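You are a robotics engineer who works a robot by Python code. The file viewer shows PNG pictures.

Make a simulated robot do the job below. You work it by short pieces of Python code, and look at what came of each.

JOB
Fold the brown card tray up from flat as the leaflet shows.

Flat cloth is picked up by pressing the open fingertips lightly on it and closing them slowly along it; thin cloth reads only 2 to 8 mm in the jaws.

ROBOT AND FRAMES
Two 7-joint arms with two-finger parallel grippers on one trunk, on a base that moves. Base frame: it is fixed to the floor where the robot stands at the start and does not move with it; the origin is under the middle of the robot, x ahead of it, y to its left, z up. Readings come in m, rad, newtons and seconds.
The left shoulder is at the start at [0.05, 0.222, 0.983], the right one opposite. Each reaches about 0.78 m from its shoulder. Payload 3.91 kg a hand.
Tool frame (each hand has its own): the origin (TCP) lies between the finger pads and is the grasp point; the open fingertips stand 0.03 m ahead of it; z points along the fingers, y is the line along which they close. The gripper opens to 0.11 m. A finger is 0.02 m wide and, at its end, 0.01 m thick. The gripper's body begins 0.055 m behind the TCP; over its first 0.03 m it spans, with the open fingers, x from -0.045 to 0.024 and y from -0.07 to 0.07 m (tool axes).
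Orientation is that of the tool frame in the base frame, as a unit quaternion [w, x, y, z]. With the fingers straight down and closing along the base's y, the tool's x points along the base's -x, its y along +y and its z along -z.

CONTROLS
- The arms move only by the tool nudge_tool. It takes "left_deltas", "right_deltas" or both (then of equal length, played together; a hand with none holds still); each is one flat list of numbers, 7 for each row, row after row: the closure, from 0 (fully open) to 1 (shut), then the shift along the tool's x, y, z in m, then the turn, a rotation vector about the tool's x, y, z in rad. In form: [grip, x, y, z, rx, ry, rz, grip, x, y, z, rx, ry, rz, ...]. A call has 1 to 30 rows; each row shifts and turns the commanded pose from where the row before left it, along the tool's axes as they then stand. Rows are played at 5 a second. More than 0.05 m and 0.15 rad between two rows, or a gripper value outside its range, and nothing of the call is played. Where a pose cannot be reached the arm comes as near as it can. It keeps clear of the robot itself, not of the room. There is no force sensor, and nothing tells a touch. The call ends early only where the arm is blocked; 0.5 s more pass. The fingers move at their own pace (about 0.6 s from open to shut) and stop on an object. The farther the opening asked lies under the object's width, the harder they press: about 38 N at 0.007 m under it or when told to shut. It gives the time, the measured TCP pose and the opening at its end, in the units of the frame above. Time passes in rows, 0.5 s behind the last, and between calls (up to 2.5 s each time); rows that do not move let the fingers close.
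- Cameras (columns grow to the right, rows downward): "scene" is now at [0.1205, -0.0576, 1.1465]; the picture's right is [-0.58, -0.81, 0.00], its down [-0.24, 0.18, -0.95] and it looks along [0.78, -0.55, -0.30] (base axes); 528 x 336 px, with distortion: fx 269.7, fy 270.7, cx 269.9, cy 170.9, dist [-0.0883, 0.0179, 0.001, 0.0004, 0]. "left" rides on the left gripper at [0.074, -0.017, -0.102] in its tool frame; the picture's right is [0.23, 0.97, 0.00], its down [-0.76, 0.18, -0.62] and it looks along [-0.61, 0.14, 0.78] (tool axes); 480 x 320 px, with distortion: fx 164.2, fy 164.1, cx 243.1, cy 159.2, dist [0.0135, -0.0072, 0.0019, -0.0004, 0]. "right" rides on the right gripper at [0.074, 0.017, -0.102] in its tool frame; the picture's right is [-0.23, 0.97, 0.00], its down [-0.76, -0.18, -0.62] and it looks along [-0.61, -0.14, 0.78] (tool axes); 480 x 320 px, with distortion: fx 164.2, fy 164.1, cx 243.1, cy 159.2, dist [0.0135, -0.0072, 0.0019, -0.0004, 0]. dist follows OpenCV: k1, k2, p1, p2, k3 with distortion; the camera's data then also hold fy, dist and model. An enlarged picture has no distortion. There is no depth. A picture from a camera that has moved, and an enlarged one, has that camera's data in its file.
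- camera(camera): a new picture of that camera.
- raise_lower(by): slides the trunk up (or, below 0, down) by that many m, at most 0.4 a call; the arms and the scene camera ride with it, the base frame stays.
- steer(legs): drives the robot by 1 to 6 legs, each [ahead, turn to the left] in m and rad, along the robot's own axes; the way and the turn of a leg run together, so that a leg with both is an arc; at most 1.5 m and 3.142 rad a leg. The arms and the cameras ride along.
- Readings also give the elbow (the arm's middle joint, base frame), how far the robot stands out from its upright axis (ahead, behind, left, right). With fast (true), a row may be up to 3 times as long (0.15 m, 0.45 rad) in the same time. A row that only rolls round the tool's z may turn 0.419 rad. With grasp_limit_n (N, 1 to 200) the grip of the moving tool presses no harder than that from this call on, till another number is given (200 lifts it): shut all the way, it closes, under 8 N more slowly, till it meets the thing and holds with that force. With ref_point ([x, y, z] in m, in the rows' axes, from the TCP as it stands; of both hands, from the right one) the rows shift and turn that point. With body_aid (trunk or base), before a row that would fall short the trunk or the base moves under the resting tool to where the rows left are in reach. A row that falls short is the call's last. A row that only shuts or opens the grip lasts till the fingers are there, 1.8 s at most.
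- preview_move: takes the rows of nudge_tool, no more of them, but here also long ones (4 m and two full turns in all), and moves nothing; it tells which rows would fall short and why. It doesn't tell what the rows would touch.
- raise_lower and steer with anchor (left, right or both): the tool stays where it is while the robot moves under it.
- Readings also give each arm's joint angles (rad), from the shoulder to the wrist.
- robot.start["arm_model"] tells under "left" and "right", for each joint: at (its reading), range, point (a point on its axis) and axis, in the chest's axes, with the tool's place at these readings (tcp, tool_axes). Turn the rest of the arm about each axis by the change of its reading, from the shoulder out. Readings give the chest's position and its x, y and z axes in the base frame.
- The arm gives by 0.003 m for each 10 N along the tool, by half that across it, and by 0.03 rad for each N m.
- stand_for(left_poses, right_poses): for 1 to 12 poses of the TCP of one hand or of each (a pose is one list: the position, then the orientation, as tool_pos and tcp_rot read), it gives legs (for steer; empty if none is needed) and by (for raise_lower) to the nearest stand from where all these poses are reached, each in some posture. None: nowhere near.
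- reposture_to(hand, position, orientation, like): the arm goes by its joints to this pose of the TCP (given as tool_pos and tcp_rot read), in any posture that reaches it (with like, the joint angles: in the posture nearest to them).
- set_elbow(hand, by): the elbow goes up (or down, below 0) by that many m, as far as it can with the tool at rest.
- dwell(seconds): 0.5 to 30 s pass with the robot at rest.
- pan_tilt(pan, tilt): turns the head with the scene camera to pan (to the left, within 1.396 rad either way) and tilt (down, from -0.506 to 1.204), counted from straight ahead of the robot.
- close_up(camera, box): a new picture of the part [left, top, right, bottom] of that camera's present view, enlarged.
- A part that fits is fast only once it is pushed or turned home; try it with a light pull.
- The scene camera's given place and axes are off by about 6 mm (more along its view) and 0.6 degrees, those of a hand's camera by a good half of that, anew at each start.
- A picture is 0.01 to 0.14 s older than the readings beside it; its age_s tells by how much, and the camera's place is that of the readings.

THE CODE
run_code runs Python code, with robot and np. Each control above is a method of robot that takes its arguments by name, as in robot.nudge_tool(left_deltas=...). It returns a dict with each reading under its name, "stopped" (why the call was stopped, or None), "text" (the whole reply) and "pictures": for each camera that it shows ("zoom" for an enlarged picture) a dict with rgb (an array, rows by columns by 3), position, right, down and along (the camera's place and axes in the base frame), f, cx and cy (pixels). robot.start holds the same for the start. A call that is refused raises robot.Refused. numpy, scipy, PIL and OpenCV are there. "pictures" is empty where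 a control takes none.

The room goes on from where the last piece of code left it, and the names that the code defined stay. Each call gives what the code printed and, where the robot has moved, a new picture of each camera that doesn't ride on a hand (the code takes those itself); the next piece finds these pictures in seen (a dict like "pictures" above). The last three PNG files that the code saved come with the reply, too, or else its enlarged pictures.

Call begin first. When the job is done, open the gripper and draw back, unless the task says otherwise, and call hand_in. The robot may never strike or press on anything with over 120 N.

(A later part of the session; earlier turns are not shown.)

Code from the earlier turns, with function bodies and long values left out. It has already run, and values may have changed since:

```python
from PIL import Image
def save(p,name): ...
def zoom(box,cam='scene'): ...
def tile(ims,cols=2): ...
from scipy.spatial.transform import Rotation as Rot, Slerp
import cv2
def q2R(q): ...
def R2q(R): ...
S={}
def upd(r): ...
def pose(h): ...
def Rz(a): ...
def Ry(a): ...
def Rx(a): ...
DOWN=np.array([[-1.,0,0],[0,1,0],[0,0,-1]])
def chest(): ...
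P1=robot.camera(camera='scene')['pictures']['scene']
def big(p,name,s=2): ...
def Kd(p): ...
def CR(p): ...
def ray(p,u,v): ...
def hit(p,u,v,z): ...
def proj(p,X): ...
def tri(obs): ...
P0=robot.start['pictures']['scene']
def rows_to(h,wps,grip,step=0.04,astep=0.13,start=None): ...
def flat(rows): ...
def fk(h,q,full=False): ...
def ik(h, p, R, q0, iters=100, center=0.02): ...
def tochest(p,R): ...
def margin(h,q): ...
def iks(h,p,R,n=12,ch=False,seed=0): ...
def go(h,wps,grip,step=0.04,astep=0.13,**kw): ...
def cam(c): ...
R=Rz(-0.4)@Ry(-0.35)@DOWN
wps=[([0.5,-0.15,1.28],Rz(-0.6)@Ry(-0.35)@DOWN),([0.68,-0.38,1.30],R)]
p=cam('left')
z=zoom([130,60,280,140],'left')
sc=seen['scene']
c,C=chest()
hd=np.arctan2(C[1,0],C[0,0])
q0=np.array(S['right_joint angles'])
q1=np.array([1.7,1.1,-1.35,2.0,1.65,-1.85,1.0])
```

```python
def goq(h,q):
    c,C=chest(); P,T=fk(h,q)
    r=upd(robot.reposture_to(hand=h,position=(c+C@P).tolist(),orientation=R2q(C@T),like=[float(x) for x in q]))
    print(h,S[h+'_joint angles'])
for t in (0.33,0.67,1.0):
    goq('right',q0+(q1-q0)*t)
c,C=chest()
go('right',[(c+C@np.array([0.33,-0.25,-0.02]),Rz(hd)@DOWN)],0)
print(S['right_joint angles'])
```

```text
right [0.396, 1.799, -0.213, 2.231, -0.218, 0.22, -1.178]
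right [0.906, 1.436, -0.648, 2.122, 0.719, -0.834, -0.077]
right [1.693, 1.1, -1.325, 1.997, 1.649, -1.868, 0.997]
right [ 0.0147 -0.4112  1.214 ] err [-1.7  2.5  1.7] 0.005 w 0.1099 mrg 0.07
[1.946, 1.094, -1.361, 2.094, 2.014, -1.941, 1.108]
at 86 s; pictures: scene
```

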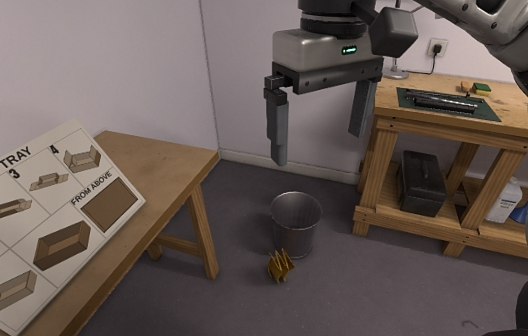

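```python
TH=-0.18
def base():
    c,C=chest(); return c[:2],np.arctan2(C[1,0],C[0,0])
def wrap(a): return (a+np.pi)%(2*np.pi)-np.pi
def drive(xy,hd,back=False):
    b,h=base(); d=np.array(xy)-b; a=np.arctan2(d[1],d[0]); L=np.linalg.norm(d)
    if back: a=a+np.pi; L=-L
    upd(robot.steer(legs=[[0,float(wrap(a-h))]]))
    upd(robot.steer(legs=[[float(L),0]]))
    b,h=base()
    upd(robot.steer(legs=[[0,float(wrap(hd-h))]]))
    print(base(),S['robot x, y, heading'])
drive([0.119,-0.408],TH)
robot.pan_tilt(pan=0,tilt=0.75)
P2=cam('scene'); big(P2,'a.png')
print(S)
```

```text
(array([ 0.119 , -0.4113]), np.float64(-0.1860789889238405)) [0.1184, -0.4093, -0.184]
{'stopped': None, 't': 93.6, 'left_tool_pos': [0.5205, -0.2336, 1.2348], 'left_tcp_rot': [-0.002, 0.093, 0.996, -0.001], 'left_gripper_width': 0.1101, 'left_joint angles': [2.122, 1.018, -1.567, 1.929, 2.026, -1.901, 0.99], 'left_elbow': [0.4013, 0.0112, 1.3249], 'right_tool_pos': [0.396, -0.7181, 1.2129], 'right_tcp_rot': [-0.001, 0.096, 0.995, -0.001], 'right_gripper_width': 0.1099, 'right_joint angles': [1.943, 1.094, -1.361, 2.093, 2.011, -1.941, 1.107], 'right_elbow': [0.2151, -0.9175, 1.2916], 'trunk travel left (down, up)': [-0.474, 0.008], 'robot x, y, heading': [0.1184, -0.4093, -0.184], 'stands out': [0.408, 0.293, 0.527, 0.543], 'chest position': [0.119, -0.4113, 1.2313], 'chest axes': [[0.9827, -0.185, 0.0], [0.185, 0.9827, 0.0002], [0.0, -0.0003, 1.0]], 'head pan, tilt': [-0.548, 0.648], 'left hand out of reach, approached as far as the arm can': 'row 12 (row 12: the arm is stretched; short by 0.009 m and 0.0 rad)', "left joints allow a turn about the tool's z of": [4.014, -2.094], "right joints allow a turn about the tool's z of": [1.92, -4.014]}
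at 95 s; pictures: scene, a.png
```

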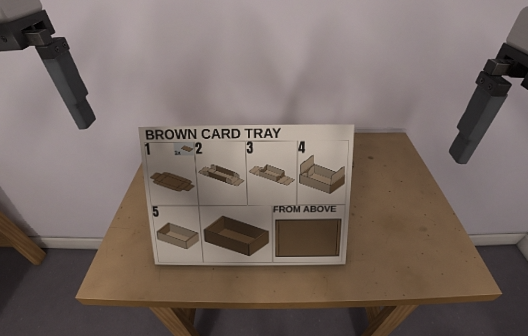

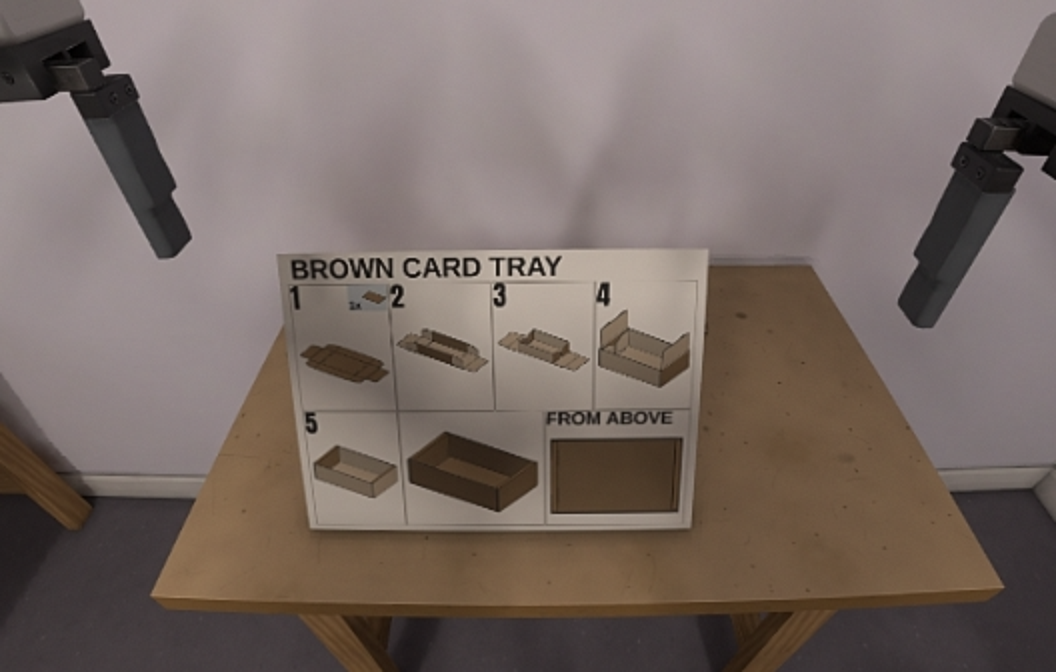

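```python
for uv in [(152,597),(1003,588),(811,266),(310,530),(692,527)]: print(Rz(TH).T@hit(P2,uv[0]/2-.25,uv[1]/2-.25,0.8))
print(Rz(TH).T@tri([(P0,380/2-.25,248/2-.25),(P2,277/2-.25,254/2-.25)])[0],Rz(TH).T@tri([(P0,680/2-.25,230/2-.25),(P2,709/2-.25,249/2-.25)])[0])
W=Rz(TH)
R=W@Ry(-0.1)@DOWN
wps=[(W@[0.6,-0.5,1.22],R),(W@[0.83,-0.50,1.20],R)]
print(robot.preview_move(right_deltas=flat(rows_to('right',wps,0)))['text'])
print(W.T@chest()[0])
```

```text
[0.52650843 0.01950926 0.8       ]
[ 0.52654057 -0.87892476  0.8       ]
[ 1.11179702 -0.88340745  0.8       ]
[ 0.60662354 -0.12868028  0.8       ]
[ 0.60954895 -0.55559521  0.8       ]
[ 0.75377098 -0.13025513  1.06635334] [ 0.75075809 -0.54993319  1.06943982]
right hand would fall short: row 10 (row 10: the arm is stretched; short by 0.016 m and 0.0 rad; no clear posture reaches the last pose from here; it does with the base 0.1 m ahead and 0.0 to the left; it does with the tool turned by [0.297, -0.436, 0.035] rad about the base axes; with body_aid the robot looks for a place from which the rows are in reach)
[ 0.19071226 -0.38335039  1.2313    ]
at 95 s; pictures: scene
```

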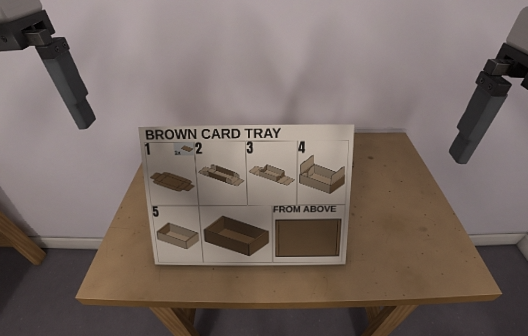

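```python
W=Rz(TH)
def pose(h): return W.T@np.array(S[h+'_tool_pos']),W.T@q2R(S[h+'_tcp_rot'])
def chest(): return W.T@np.array(S['chest position']),W.T@np.array(S['chest axes']).T
def toT(p):
    p=dict(p)
    for k in('position','right','down','along'): p[k]=W.T@np.array(p[k])
    return p
def cam(c): return toT(robot.camera(camera=c)['pictures'][c])
def zoom(box,c='scene'): return toT(robot.close_up(camera=c,box=[int(b) for b in box])['pictures']['zoom'])
def goq(h,q):
    c,C=chest(); P,T=fk(h,q)
    r=upd(robot.reposture_to(hand=h,position=(W@(c+C@P)).tolist(),orientation=R2q(W@C@T),like=[float(x) for x in q]))
    print(h,S[h+'_joint angles'])
def pv(h,wps,grip=0):
    rows=rows_to(h,wps,grip,0.1,0.3)
    t=robot.preview_move(**{h+'_deltas':flat(rows[:30])})['text']; print(len(rows),t); return t
P2=toT(P2)
R=Ry(-0.3)@DOWN
wps=[([0.6,-0.55,1.22],R),([0.86,-0.52,1.19],R)]
pv('right',wps)
go('right',wps,0)
PR=cam('right'); big(PR,'a.png')
z=zoom([150,0,400,140],'right'); big(z,'b.png')
```

```text
5 every row is in reach
right [ 0.8597 -0.5195  1.1917] err [-0.3  0.5  1.7] 0.002 w 0.1099 mrg 0.1
at 98 s; pictures: scene, a.png, b.png
```

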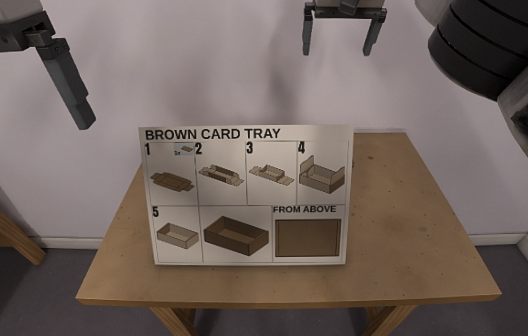

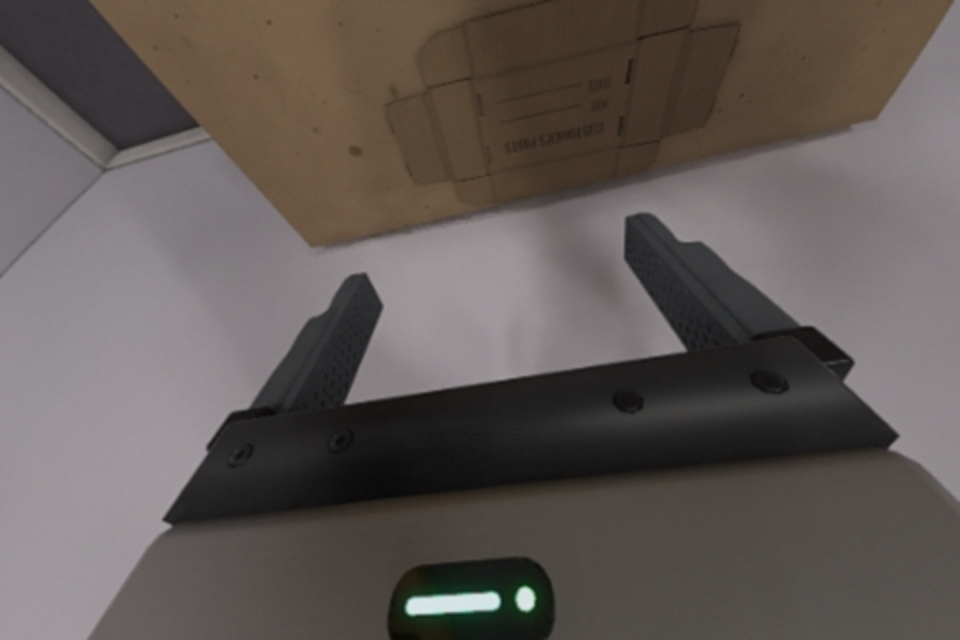

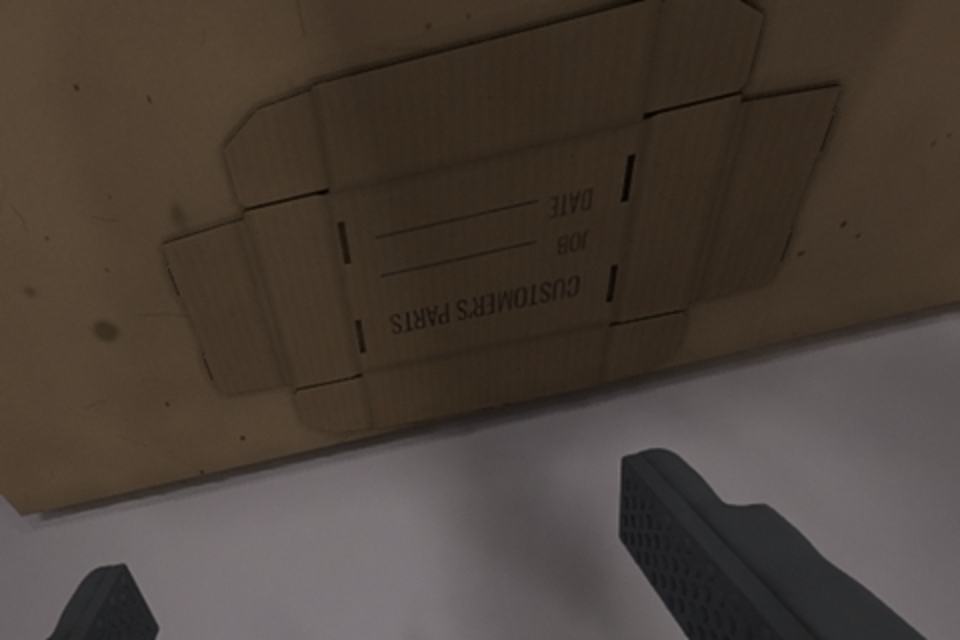

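```python
def ortho(p,x0,x1,y0,y1,z,ppm=2000,grid=0.02,gain=None):
    # image up = +X, left = +Y
    H=int((x1-x0)*ppm); Wd=int((y1-y0)*ppm)
    xs=x1-(np.arange(H)+.5)/ppm; ys=y1-(np.arange(Wd)+.5)/ppm
    X,Y=np.meshgrid(xs,ys,indexing='ij'); P=np.stack([X,Y,np.full_like(X,z)],-1).reshape(-1,3)
    K,d=Kd(p); Xc=(P-p['position'])@CR(p); x=Xc[:,0]/Xc[:,2]; y=Xc[:,1]/Xc[:,2]; r2=x*x+y*y
    k=1+d[0]*r2+d[1]*r2*r2
    xd=x*k+2*d[2]*x*y+d[3]*(r2+2*x*x); yd=y*k+d[2]*(r2+2*y*y)+2*d[3]*x*y
    u=K[0,0]*xd+K[0,2]; v=K[1,1]*yd+K[1,2]; u[(Xc[:,2]<=0)|(r2>4)]=-10
    im=cv2.remap(np.asarray(p['rgb']).astype(np.uint8),u.reshape(H,Wd).astype(np.float32),v.reshape(H,Wd).astype(np.float32),cv2.INTER_CUBIC)
    g=gain or 150/max(30,np.median(im[...,0][im[...,0]>0]))
    im=np.clip(im*g,0,255).astype(np.uint8)
    if grid:
        for x in np.arange(np.ceil(x0/grid),x1/grid)*grid:
            r=int((x1-x)*ppm); cv2.line(im,(0,r),(12,r),(0,255,255),1); cv2.putText(im,'%.2f'%x,(14,r+4),0,0.38,(0,255,255),1)
            for y in np.arange(np.ceil(y0/grid),y1/grid)*grid: cv2.circle(im,(int((y1-y)*ppm),r),1,(0,255,255),-1)
        for y in np.arange(np.ceil(y0/grid),y1/grid)*grid:
            c=int((y1-y)*ppm); cv2.line(im,(c,0),(c,12),(0,255,255),1); cv2.putText(im,('%.2f'%y).replace('0.','.'),(c-14,24),0,0.35,(0,255,255),1)
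    return im
def sv(im,name): Image.fromarray(im).save(name)
sv(ortho(z,0.82,1.12,-0.69,-0.17,0.803),'a.png')
R=Ry(0.25)@DOWN
wps=[([0.80,-0.55,1.19],R)]
pv('right',wps)
```

```text
2 right hand would fall short: row 1, 2 (row 1: joint 4 at its end (1 is at the shoulder); short by 0.031 m and 0.262 rad; no clear posture reaches the last pose from here; it does with the base 0.1 m ahead and 0.0 to the left; it does with the tool turned by [-0.087, -0.524, 0.0] rad about the base axes; with body_aid the robot looks for a place from which the rows are in reach)
at 98 s; pictures: scene, a.png
```

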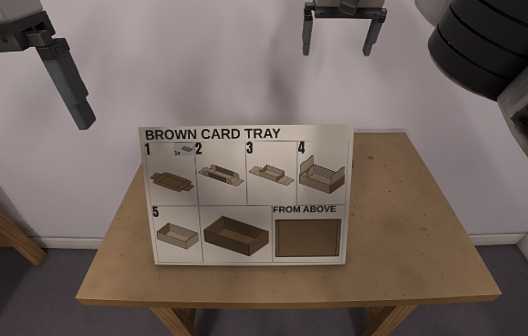

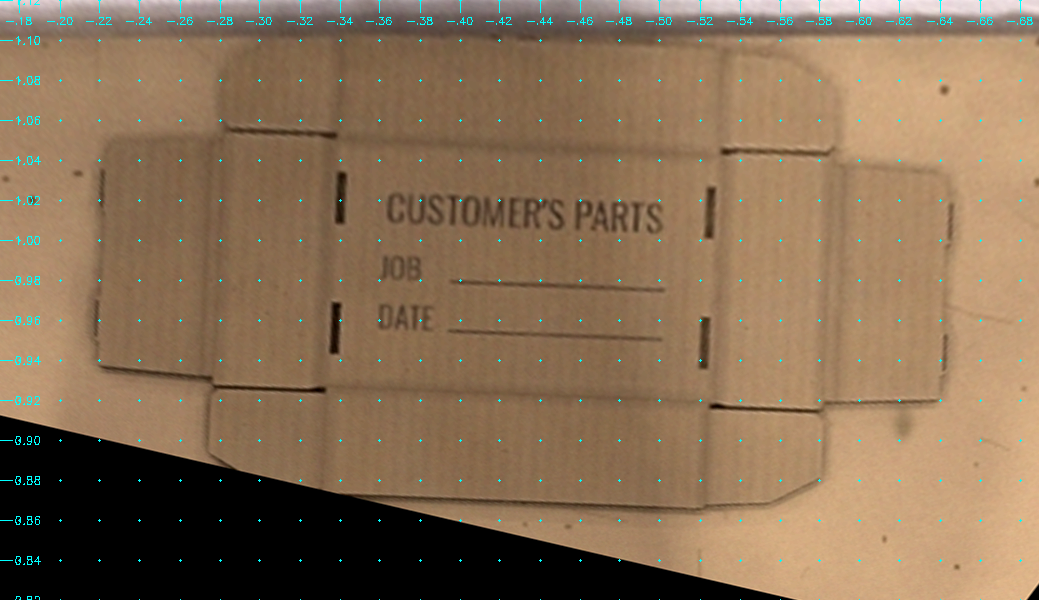

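```python
R=Rz(np.pi/2)@Ry(-0.6)@DOWN
wps=[([0.72,-0.66,1.19],Rz(0.7)@Ry(-0.3)@DOWN),([0.70,-0.70,1.05],R)]
t=pv('right',wps)
if 'every' in t:
    go('right',wps,0)
    PR=cam('right'); big(PR,'a.png')
```

```text
7 every row is in reach
right [ 0.6995 -0.6986  1.0468] err [-0.5  1.4 -3.2] 0.002 w 0.1099 mrg 0.53
at 102 s; pictures: scene, a.png
```

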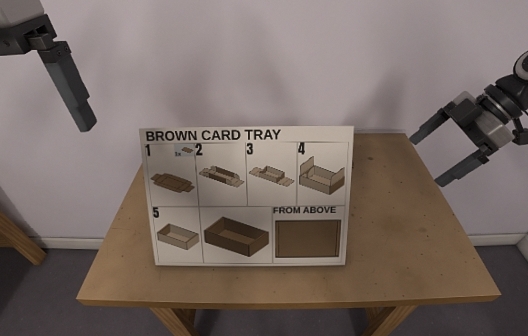

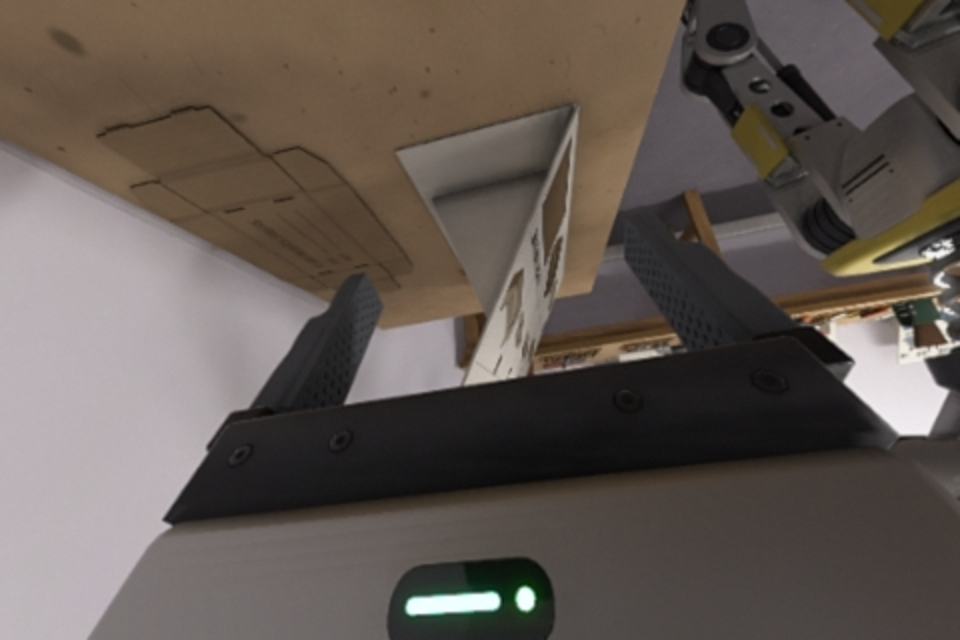

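```python
def frame(z,x):
    z=np.array(z,float); z/=np.linalg.norm(z); x=np.array(x,float); x=x-z*(x@z); x/=np.linalg.norm(x)
    return np.array([x,np.cross(z,x),z]).T
b=np.array([0.479,0,0.878])
for sgn in(1,-1):
    RL=frame([0,1,0]-0.15*b,sgn*b)
    wps=[([0.685,-0.66,0.98],RL),([0.685,-0.61,0.945],RL)]
    pv('right',wps+[([0.685,-0.55,0.94],RL),([0.685,-0.90,0.94],RL)])
    print([ (q.round(2),margin('right',q).min().round(2)) for q in iks('right',[0.685,-0.55,0.94],RL)])
print(S['right_joint angles'],S['right_elbow'])
```

```text
16 right hand would fall short: row 7, 8, 9, 10, 11, 12, 13, 14, 15, 16 (row 7: joint 7 at its end (1 is at the shoulder); short by 0.006 m and 0.279 rad; no clear posture reaches the last pose from here; with body_aid the robot looks for a place from which the rows are in reach)
[(array([ 0.77,  0.58, -0.89,  0.86, -0.71,  1.48, -1.35]), np.float64(0.53)), (array([ 1.23,  0.62, -2.04,  0.86,  0.23,  1.38, -1.74]), np.float64(0.52)), (array([ 1.36, -0.04,  2.42,  0.86,  1.96,  2.  , -2.05]), np.float64(0.0))]
10 right hand would fall short: row 8, 9, 10 (row 8: joint 4, 6 at its end (1 is at the shoulder); short by 0.05 m and 0.0 rad; no clear posture reaches the last pose from here; with body_aid the robot looks for a place from which the rows are in reach)
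[(array([ 0.94,  0.65, -1.33,  0.86, -0.35,  1.4 ,  1.65]), np.float64(0.61)), (array([ 0.62,  0.39, -0.29,  0.86,  1.9 , -1.68, -1.22]), np.float64(0.33)), (array([ 1.29,  0.59, -2.21,  0.86, -2.76, -1.4 , -1.8 ]), np.float64(0.1)), (array([ 1.37, -0.02,  2.46,  0.86,  1.92,  1.99,  1.08]), np.float64(0.02))]
[1.328, 0.988, -1.281, 1.222, 2.004, -1.482, -1.384] [0.2579, -0.9053, 1.1973]
at 102 s; pictures: scene
```

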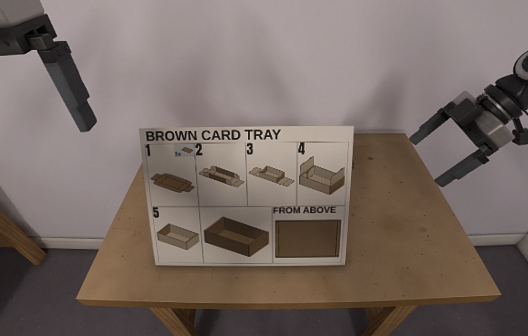

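```python
go('right',[([0.62,-0.72,1.16],Rz(0.8)@Ry(-0.3)@DOWN),([0.50,-0.68,1.2],DOWN)],0)
go('left',[([0.52,-0.02,1.2],DOWN)],0)
upd(robot.raise_lower(by=-0.1)); print(S['stands out'],chest()[0])
for sgn in(1,-1):
    RL=frame([0,-1,0]-0.3*b,sgn*b)
    wps=[([0.66,-0.02,1.05],RL),([0.69,-0.07,0.96],RL)]
    pv('left',wps+[([0.69,-0.135,0.95],RL),([0.69,-0.485,0.95],RL)])
    for y in(-0.135,-0.485): print([ (q.round(2),margin('left',q).min().round(2)) for q in iks('left',[0.69,y,0.95],RL)])
print(S['left_joint angles'])
```

```text
right [ 0.5014 -0.6801  1.2041] err [ 1.4 -0.1  4.1] 0.009 w 0.1099 mrg 0.02
left [ 0.5184 -0.0188  1.1992] err [-1.6  1.2 -0.8] 0.006 w 0.1101 mrg 0.01
[0.374, 0.293, 0.574, 0.566] [ 0.19035453 -0.38361877  1.1343    ]
15 every row is in reach
[(array([ 1.12,  0.87, -1.23,  0.98, -0.5 ,  1.58, -1.23]), np.float64(0.42)), (array([ 0.98,  0.82, -0.92,  0.98, -0.69,  1.65, -1.14]), np.float64(0.36))]
[(array([ 1.32,  0.29, -1.62,  1.15, -0.33,  0.8 , -1.1 ]), np.float64(0.69)), (array([ 1.05,  0.24, -1.13,  1.15, -0.93,  0.97, -0.81]), np.float64(0.64)), (array([ 1.69,  0.13, -2.34,  1.15, -2.46, -0.88,  1.5 ]), np.float64(0.22))]
13 every row is in reach
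[(array([ 1.2 ,  0.88, -1.39,  0.98, -0.39,  1.56,  1.86]), np.float64(0.45)), (array([ 0.8 ,  0.63, -0.34,  0.98,  2.03, -1.83, -0.99]), np.float64(0.17)), (array([ 1.67,  0.77, -2.41,  0.98, -2.86, -1.54, -1.63]), np.float64(0.0))]
[(array([ 1.36,  0.29, -1.69,  1.15, -0.23,  0.79,  1.99]), np.float64(0.69)), (array([ 0.85,  0.08, -0.69,  1.15,  1.76, -1.21, -0.69]), np.float64(0.48)), (array([ 1.66,  0.15, -2.29,  1.15, -2.54, -0.86, -1.6 ]), np.float64(0.28))]
[2.066, 1.407, -1.552, 2.007, 1.878, -1.991, 0.675]
at 108 s; pictures: scene
```

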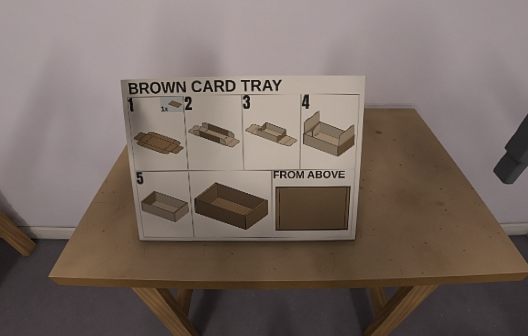

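```python
RL=frame([0,-1,0]-0.3*b,-b)
go('left',[([0.66,-0.02,1.05],RL),([0.69,-0.075,0.955],RL)],0)
PL=cam('left'); 
def mark(p,pts,s=2,col=(255,0,0)):
    im=cv2.resize(np.asarray(p['rgb']).astype(np.uint8),None,fx=s,fy=s,interpolation=cv2.INTER_CUBIC)
    for u,v in proj(p,pts):
        if abs(u)<1e4 and abs(v)<1e4: cv2.circle(im,(int((u+.5)*s),int((v+.5)*s)),2,col,-1)
    return im
pts=[np.array([0.608,-0.129,0.803])+b*t for t in np.linspace(0,0.3,11)]
sv(mark(PL,pts),'a.png')
```

```text
left [ 0.6901 -0.0765  0.9562] err [ 0.1 -1.5  1.2] 0.006 w 0.1101 mrg 0.22
at 112 s; pictures: scene, a.png
```

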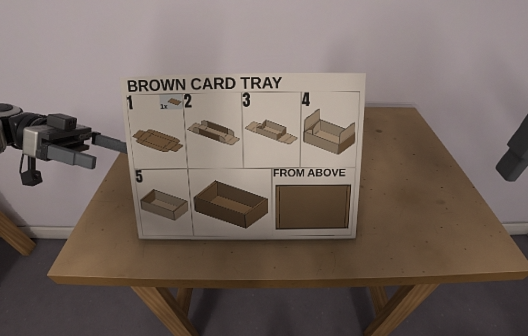

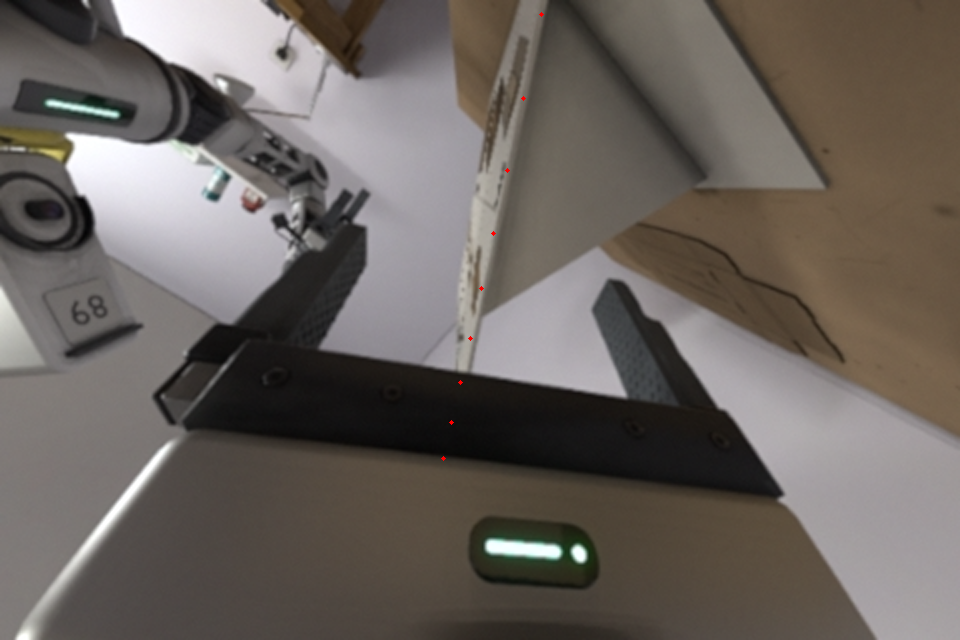

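```python
def grip(h,g,n=1,**kw):
    r=upd(robot.nudge_tool(**{h+'_deltas':flat([[g,0,0,0,0,0,0]]*n)},**kw)); print(h,'w',S[h+'_gripper_width'],pose(h)[0].round(4)); return r
G0=np.array([0.690,-0.128,0.949])
go('left',[(G0,RL)],0.5,step=0.02)
grip('left',1,3,grasp_limit_n=12)
A=cam('scene')
go('left',[(G0+[0,-0.015,0],RL)],1,step=0.005)
B=cam('scene')
sv(tile([A,B,cam('left')]),'a.png')
```

```text
left [ 0.6913 -0.1283  0.948 ] err [ 1.3 -0.3 -1. ] 0.008 w 0.0553 mrg 0.29
left w 0.0033 [ 0.6915 -0.1284  0.9484]
left [ 0.6913 -0.143   0.9499] err [1.3 0.  0.9] 0.005 w 0.003 mrg 0.3
at 118 s; pictures: scene, a.png
```

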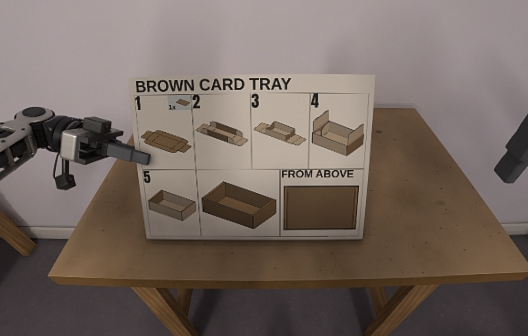

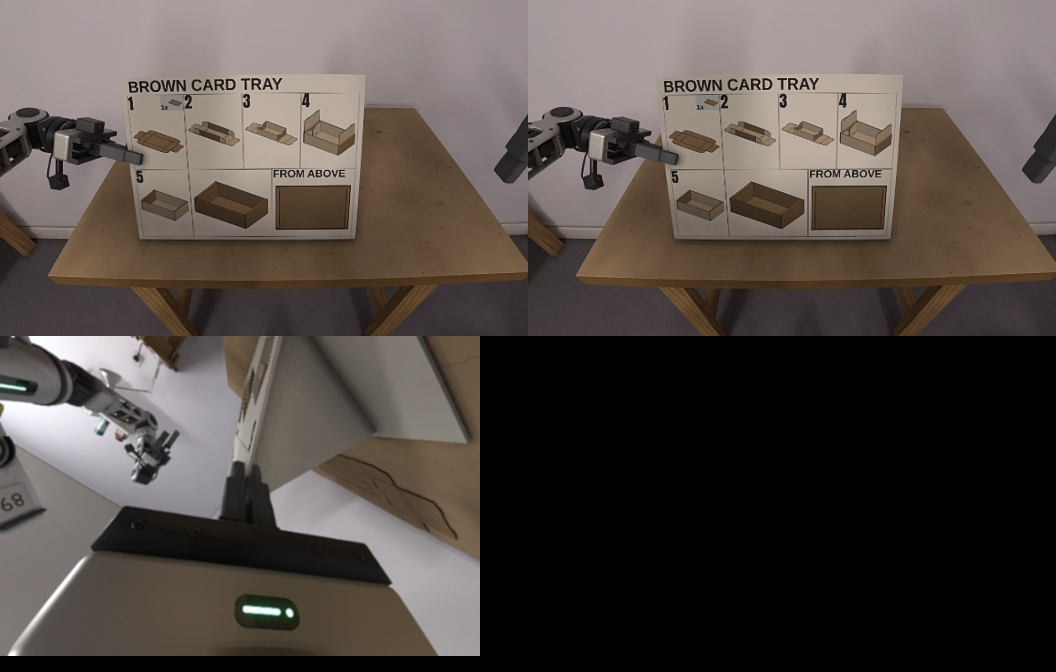

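```python
grip('left',1,1,grasp_limit_n=30)
G1=G0+[0.04,-0.40,0.001]
t=pv('left',[(G1,RL)],1)
go('left',[(G0+[0.02,-0.2,0.001],RL)],1,step=0.012)
A=cam('scene')
if 'every' in t: go('left',[(G1,RL)],1,step=0.012)
sv(tile([A,cam('left')]),'a.png')
```

```text
left w 0.0027 [ 0.6918 -0.143   0.9497]
4 every row is in reach
left [ 0.7092 -0.3277  0.9489] err [-0.8  0.3 -1.1] 0.005 w 0.0027 mrg 0.42
left [ 0.7292 -0.5263  0.9507] err [-0.8  1.7  0.7] 0.005 w 0.0027 mrg 0.4
at 126 s; pictures: scene, a.png
```

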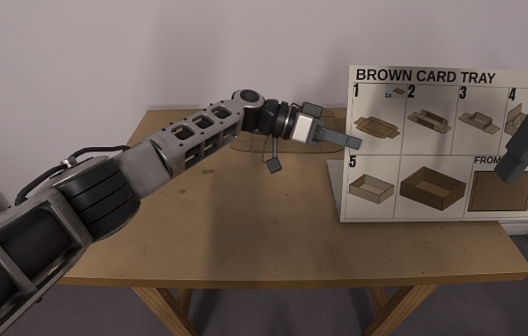

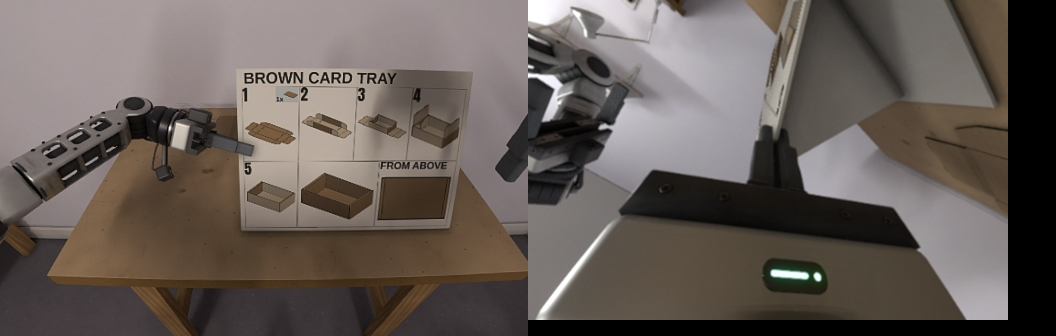

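```python
grip('left',0.5,2)
go('left',[(G1+[0,0.08,0.02],RL),([0.62,-0.2,1.02],Ry(-0.3)@DOWN)],0.5)
go('right',[([0.50,-0.60,1.12],Ry(-0.3)@DOWN)],0)
print(S['stands out'])
upd(robot.steer(legs=[[0,0.6],[0.11,0],[0,-0.6]])); print(chest(),S['stands out'])
robot.pan_tilt(pan=0,tilt=0.7)
print(pose('left')[0],pose('right')[0])
```

```text
left w 0.0548 [ 0.7273 -0.5269  0.9491]
left [ 0.6204 -0.2019  1.02  ] err [ 0.4 -1.9  0. ] 0.012 w 0.0548 mrg 0.43
right [ 0.5028 -0.5992  1.1207] err [2.8 0.8 0.7] 0.003 w 0.1099 mrg 0.16
[0.454, 0.293, 0.503, 0.537]
(array([ 0.2808437 , -0.32232831,  1.1298    ]), array([[ 9.99958786e-01, -1.28294719e-02,  6.25784546e-05],
       [ 1.28294719e-02,  9.99958786e-01,  2.14671696e-04],
       [-1.00000000e-04, -2.00000000e-04,  1.00000000e+00]])) [0.454, 0.293, 0.504, 0.537]
[ 0.70595472 -0.13042034  1.0197    ] [ 0.59837791 -0.53013773  1.1206    ]
at 137 s; pictures: scene
```

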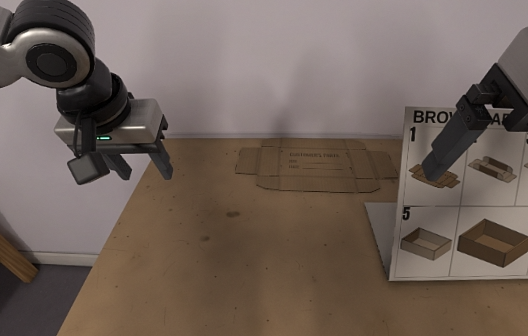

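```python
go('left',[([0.70,-0.15,0.90],DOWN),([0.70,-0.15,0.842],DOWN)],1,step=0.02)
def nud(h,d,g,n=1,rv=(0,0,0),**kw):
    p,R=pose(h); d=R.T@np.array(d,float)/n
    r=upd(robot.nudge_tool(**{h+'_deltas':flat([[g]+list(d)+list(np.array(rv)/n)]*n)},**kw)); return pose(h)[0]
for i in range(8):
    print(nud('left',[0,0,-0.002],1).round(4),S['left_gripper_width'],chest()[0][2])
for i in range(8):
    print(nud('left',[0,0,0.002],1).round(4))
```

```text
left [ 0.6998 -0.1512  0.842 ] err [-0.2 -1.2  0. ] 0.0 w 0.0001 mrg 0.48
[ 0.7015 -0.1514  0.8388] 0.0001 1.13
[ 0.7002 -0.1524  0.8387] 0.0001 1.13
[ 0.7012 -0.1521  0.836 ] 0.0001 1.13
[ 0.7003 -0.1509  0.8335] 0.0001 1.13
[ 0.7014 -0.1511  0.8325] 0.0001 1.13
[ 0.7003 -0.1503  0.8309] 0.0001 1.13
[ 0.7003 -0.1504  0.8309] 0.0001 1.1301
[ 0.7003 -0.1505  0.8309] 0.0001 1.1298
[ 0.7003 -0.1504  0.8309]
[ 0.7003 -0.1504  0.8309]
[ 0.6995 -0.1516  0.8306]
[ 0.7013 -0.1507  0.8352]
[ 0.7006 -0.1499  0.8357]
[ 0.6997 -0.1505  0.8373]
[ 0.7007 -0.1504  0.8388]
[ 0.7011 -0.1509  0.8413]
at 148 s; pictures: scene
```

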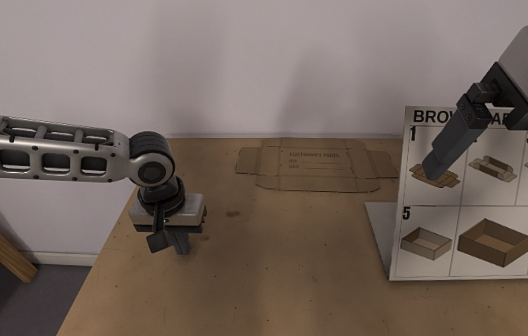

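```python
ZT=0.801
CMD={}; GR={'left':1,'right':0}
def sync(h,g=1.0):
    p,R=pose(h)
    if h not in CMD or g>=1: CMD[h]=(p,R); return
    pc,Rc=CMD[h]; CMD[h]=(pc+g*(p-pc),Rot.from_rotvec(g*Rot.from_matrix(R@Rc.T).as_rotvec()).as_matrix()@Rc)
sync('left');sync('right')
def plan(h,wps,step,astep):
    # wps: (p,R) or (p,R,grip); returns list per segment of poses
    p,R=CMD[h]; g=GR[h]; out=[]
    for w in wps:
        p1=np.array(w[0],float);R1=w[1] if w[1] is not None else R; g1=w[2] if len(w)>2 else g
        rv=Rot.from_matrix(R.T@R1).as_rotvec()
        n=max(1,int(np.ceil(max(np.linalg.norm(p1-p)/step,np.linalg.norm(rv)/astep)-1e-6)))
        for i in range(1,n+1): out.append((p+(p1-p)*i/n,R@Rot.from_rotvec(rv*i/n).as_matrix(),g+(g1-g)*i/n))
        p,R,g=p1,R1,g1
    return out
def torows(start,ps):
    p,R=start; rows=[]
    for p1,R1,g in ps:
        rows.append([float(np.clip(g,0,1))]+list(R.T@(p1-p))+list(Rot.from_matrix(R.T@R1).as_rotvec())); p,R=p1,R1
    return rows
def rep(h):
    p,R=pose(h); pc,Rc=CMD[h]; q=np.array(S[h+'_joint angles']); m=margin(h,q)
    print(h,p.round(4),'err mm',((p-pc)*1000).round(1),'ang',Rot.from_matrix(R@Rc.T).as_rotvec().round(3),'w',S[h+'_gripper_width'],'mrg',m.min().round(2),'j',m.argmin()+1)
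def mv(left=None,right=None,step=0.03,astep=0.12,free=(),check=True,quiet=False,**kw):
    P={h:plan(h,w,step,astep) for h,w in(('left',left),('right',right)) if w}
    n=max(len(v) for v in P.values())
    for h in P: P[h]+= [P[h][-1]]*(n-len(P[h]))
    for i in range(0,n,30):
        args={h+'_deltas':flat(torows(CMD[h],P[h][i:i+30])) for h in P}
        if check:
            t=robot.preview_move(**args)['text']
            if 'fall short' in t: print('NOT PLAYED from row',i,t); raise RuntimeError('unreachable')
        r=upd(robot.nudge_tool(**args,**kw))
        for h in P:
            e=P[h][min(n,i+30)-1]; CMD[h]=(e[0],e[1]); GR[h]=e[2]
        odd=[l for l in r['text'].split('\n') if any(k in l for k in('out of reach','block','short','backed'))]
        if r.get('stopped') or odd:
            print(odd); [rep(h) for h in P]; [sync(h) for h in P]; raise RuntimeError('stopped')
    for h in P:
        if not quiet: rep(h)
        if h in free or h[0] in free: sync(h,0.4)
def gw(w): return 1-w/0.11
def tip(p,R,d=0.03): return (np.array(p,float)-d*R[:,2],R)
Rd=Ry(-0.3)@DOWN
mv(left=[([0.72,-0.2,0.90],DOWN,0),tip([0.945,-0.40,0.83],Rd)],free='l')
PL=cam('left'); big(PL,'a.png')
for z in (0.815,0.810,0.807,0.805,0.803):
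    mv(left=[tip([0.945,-0.40,z],Rd)],step=0.01)
```

```text
NOT PLAYED from row 0 left hand would fall short: row 12, 13 (row 12: joint 2 at its end (1 is at the shoulder); short by 0.029 m and 0.017 rad; no clear posture reaches the last pose from here; it does with the base 0.2 m ahead and 0.0 to the left; with body_aid the robot looks for a place from which the rows are in reach)
Traceback (most recent call last):
  File "code30", line 47, in <module>
    mv(left=[([0.72,-0.2,0.90],DOWN,0),tip([0.945,-0.40,0.83],Rd)],free='l')
    ~~^^^^^^^^^^^^^^^^^^^^^^^^^^^^^^^^^^^^^^^^^^^^^^^^^^^^^^^^^^^^^^^^^^^^^^
  File "code30", line 34, in mv
    if 'fall short' in t: print('NOT PLAYED from row',i,t); raise RuntimeError('unreachable')
                                                            ^^^^^^^^^^^^^^^^^^^^^^^^^^^^^^^^^
RuntimeError: unreachable
at 148 s; pictures: scene
```

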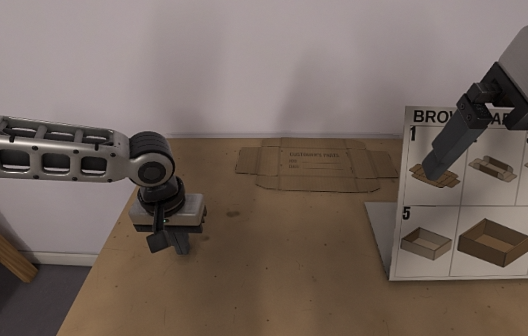

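```python
Rd=Rz(-0.2)@Ry(-0.6)@DOWN
mv(left=[([0.72,-0.2,0.90],DOWN,0),tip([0.94,-0.36,0.83],Rd)],free='l')
PL=cam('left'); big(PL,'a.png')
for z in (0.815,0.811,0.808,0.806,0.804):
    mv(left=[tip([0.94,-0.36,z],Rd)],step=0.01)
```

```text
left [ 0.9232 -0.3575  0.8547] err mm [-0.2 -0.9 -0.1] ang [ 0.003  0.007 -0.003] w 0.1099 mrg 0.29 j 2
left [ 0.9237 -0.3571  0.8396] err mm [ 0.3 -0.5 -0.2] ang [ 0.004 -0.004 -0.002] w 0.1099 mrg 0.28 j 2
left [ 0.9238 -0.3578  0.835 ] err mm [ 0.4 -1.2 -0.8] ang [ 0.002 -0.002 -0.002] w 0.1099 mrg 0.28 j 2
left [ 0.9215 -0.3564  0.8334] err mm [-1.9  0.3  0.6] ang [ 0.001 -0.006 -0.003] w 0.1098 mrg 0.28 j 2
left [ 0.9215 -0.3563  0.8333] err mm [-1.9  0.3  2.5] ang [-0.001 -0.006 -0.004] w 0.1099 mrg 0.28 j 2
left [ 0.9215 -0.3563  0.8332] err mm [-1.9  0.3  4.4] ang [-0.    -0.006 -0.001] w 0.1099 mrg 0.28 j 2
at 154 s; pictures: scene, a.png
```

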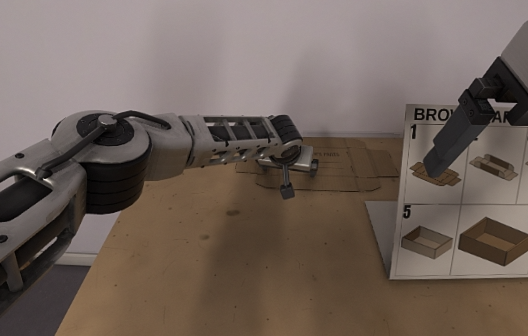

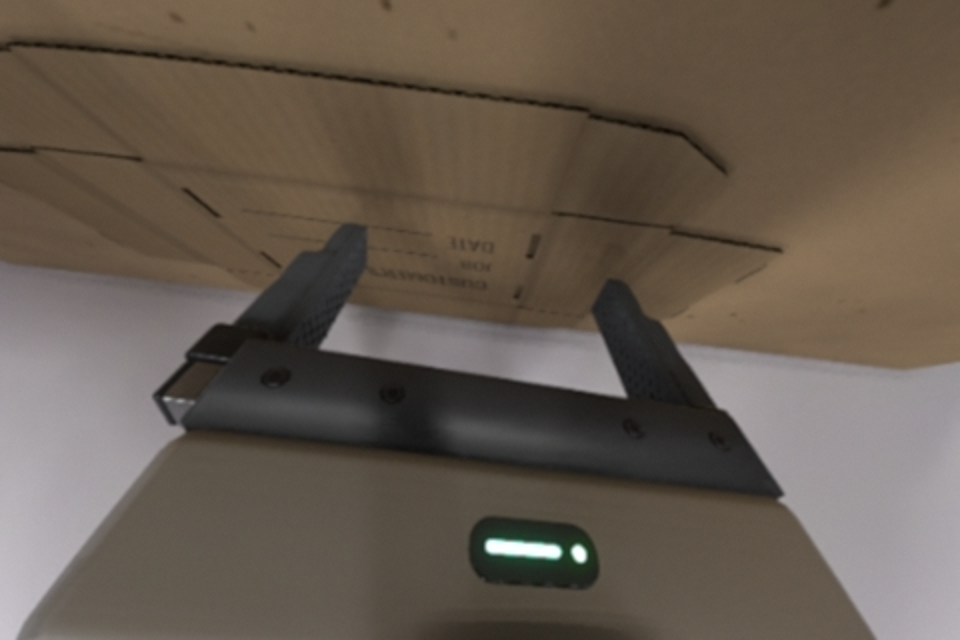

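```python
mv(left=[tip([0.94,-0.36,0.806],Rd),tip([0.915,-0.21,0.806],Rd)],step=0.012)
A=cam('scene')
Rd2=Rz(0.03)@Rd
mv(left=[tip([0.72,-0.20,0.806],Rd2)],step=0.012)
sv(tile([A,cam('left')]),'a.png')
mv(left=[tip([0.72,-0.20,0.84],Rd2),([0.72,-0.26,1.0],Ry(-0.15)@DOWN)],free='l')
PL=cam('left'); big(PL,'b.png')
```

```text
left [ 0.8991 -0.207   0.8328] err mm [ 0.7 -0.3  2. ] ang [-0.003 -0.002 -0.005] w 0.1097 mrg 0.44 j 3
left [ 0.7012 -0.1964  0.8313] err mm [-2.1  0.7  0.5] ang [-0.004 -0.004 -0.005] w 0.1101 mrg 0.36 j 4
left [ 0.7197 -0.2609  1.0015] err mm [-0.3 -0.9  1.5] ang [ 0.001 -0.001  0.003] w 0.1101 mrg 0.63 j 6
at 163 s; pictures: scene, a.png, b.png
```

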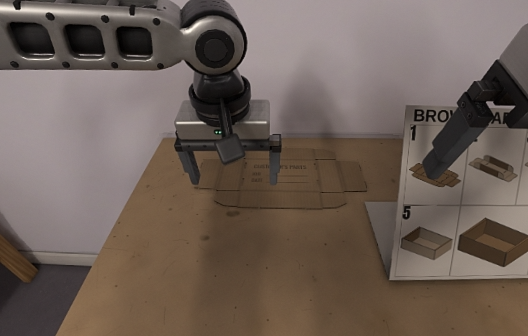

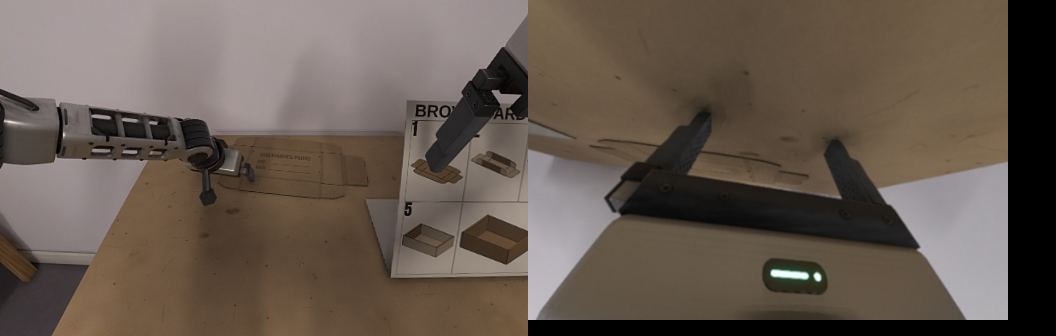

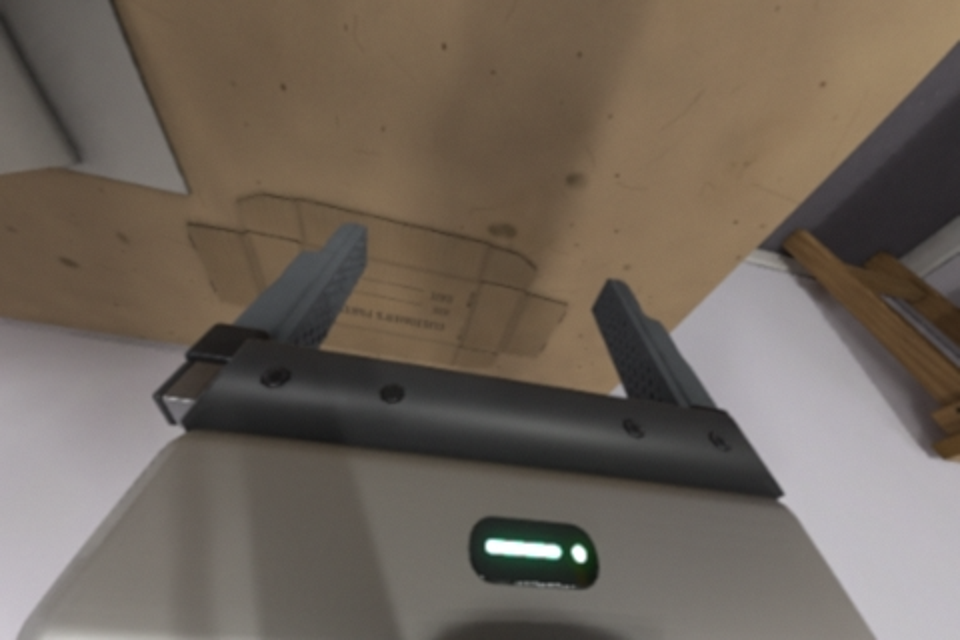

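```python
mv(left=[([0.66,-0.08,1.0],Ry(-0.15)@DOWN)],free='l')
z=zoom([190,110,400,230]); sv(ortho(z,0.80,1.12,-0.60,-0.06,0.803),'a.png'); print(chest()[0])
```

```text
left [ 0.6593 -0.0796  0.9992] err mm [-0.7  0.4 -0.8] ang [-0.    -0.003  0.001] w 0.1101 mrg 0.35 j 4
[ 0.27986872 -0.32199751  1.1267    ]
at 165 s; pictures: scene, a.png
```

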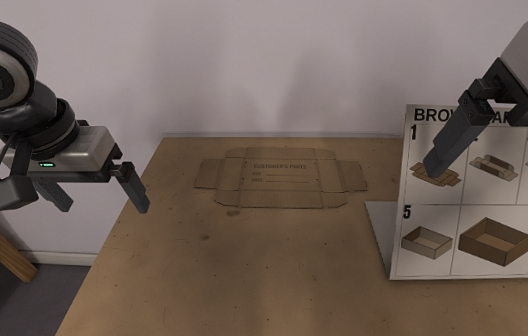

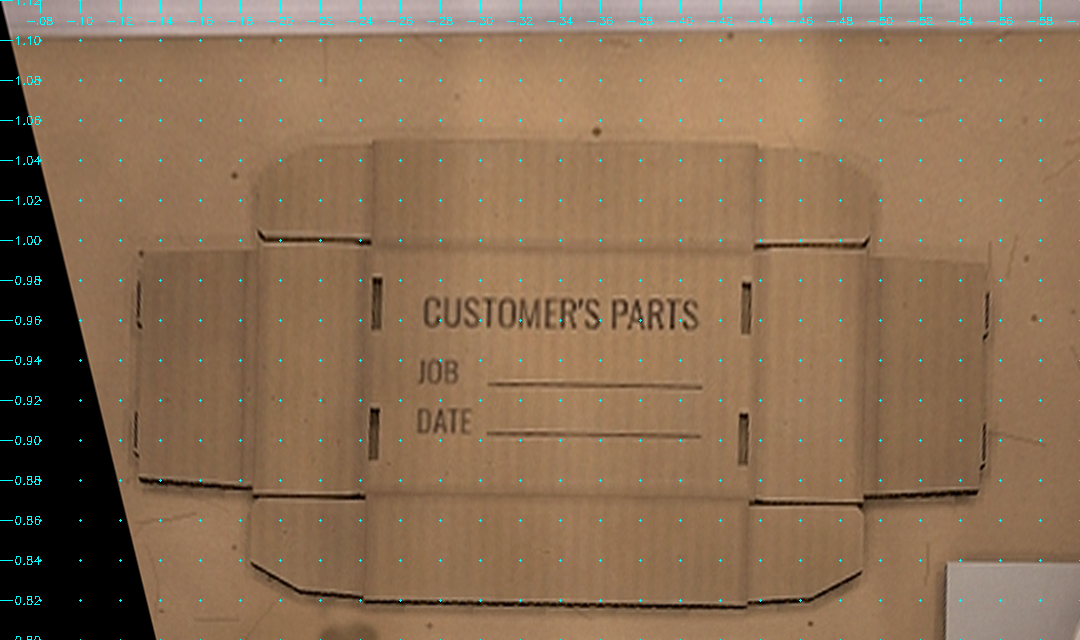

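```python
Rd=Ry(-0.45)@DOWN
mv(left=[tip([0.90,-0.32,0.84],Rd)],free='l')
mv(left=[tip([0.90,-0.32,0.812],Rd),tip([0.90,-0.32,0.803],Rd)],step=0.006)
mv(left=[tip([0.89,-0.25,0.803],Rd)],step=0.004)
A=cam('scene'); A2=cam('left')
mv(left=[tip([0.80,-0.245,0.803],Rd)],step=0.004)
sv(tile([A,A2,cam('scene'),cam('left')]),'a.png')
```

```text
left [ 0.8862 -0.3216  0.8669] err mm [-0.8 -1.6 -0.1] ang [-0.002  0.004 -0.003] w 0.1101 mrg 0.41 j 2
left [ 0.886  -0.3196  0.8339] err mm [-0.9  0.4  3.9] ang [-0.002 -0.008 -0.004] w 0.11 mrg 0.4 j 2
left [ 0.8761 -0.2517  0.8331] err mm [-0.8 -1.7  3.1] ang [-0.002 -0.01  -0.004] w 0.1096 mrg 0.58 j 3
left [ 0.7897 -0.2456  0.8341] err mm [ 2.8 -0.6  4.1] ang [ 0.003 -0.018 -0.005] w 0.1095 mrg 0.51 j 3
at 178 s; pictures: scene, a.png
```

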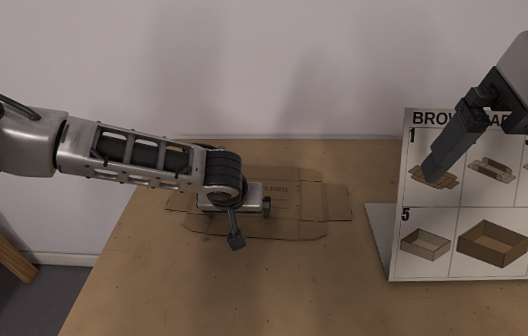

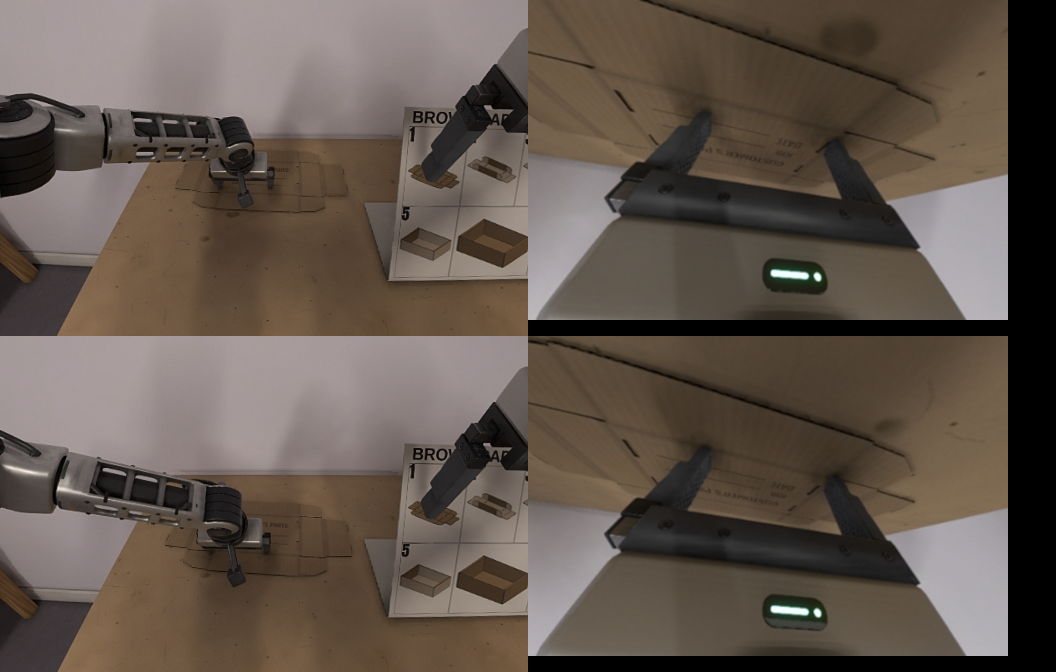

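```python
mv(left=[tip([0.67,-0.24,0.803],Rd)],step=0.004)
mv(left=[tip([0.67,-0.24,0.83],Rd),([0.66,-0.02,0.98],Rz(-0.8)@Ry(-0.3)@DOWN)],free='l')
robot.pan_tilt(pan=0.1,tilt=0.9)
P=cam('scene')
z=zoom([130,80,430,270]); sv(ortho(z,0.55,0.87,-0.54,0.0,0.803),'a.png'); big(cam('left'),'b.png')
```

```text
left [ 0.6619 -0.2394  0.8349] err mm [5.  0.6 4.9] ang [ 0.    -0.02  -0.001] w 0.1095 mrg 0.36 j 4
left [ 0.6614 -0.0173  0.9797] err mm [ 1.4  2.7 -0.3] ang [-0.005  0.003  0.   ] w 0.1096 mrg 0.39 j 4
at 189 s; pictures: scene, a.png, b.png
```

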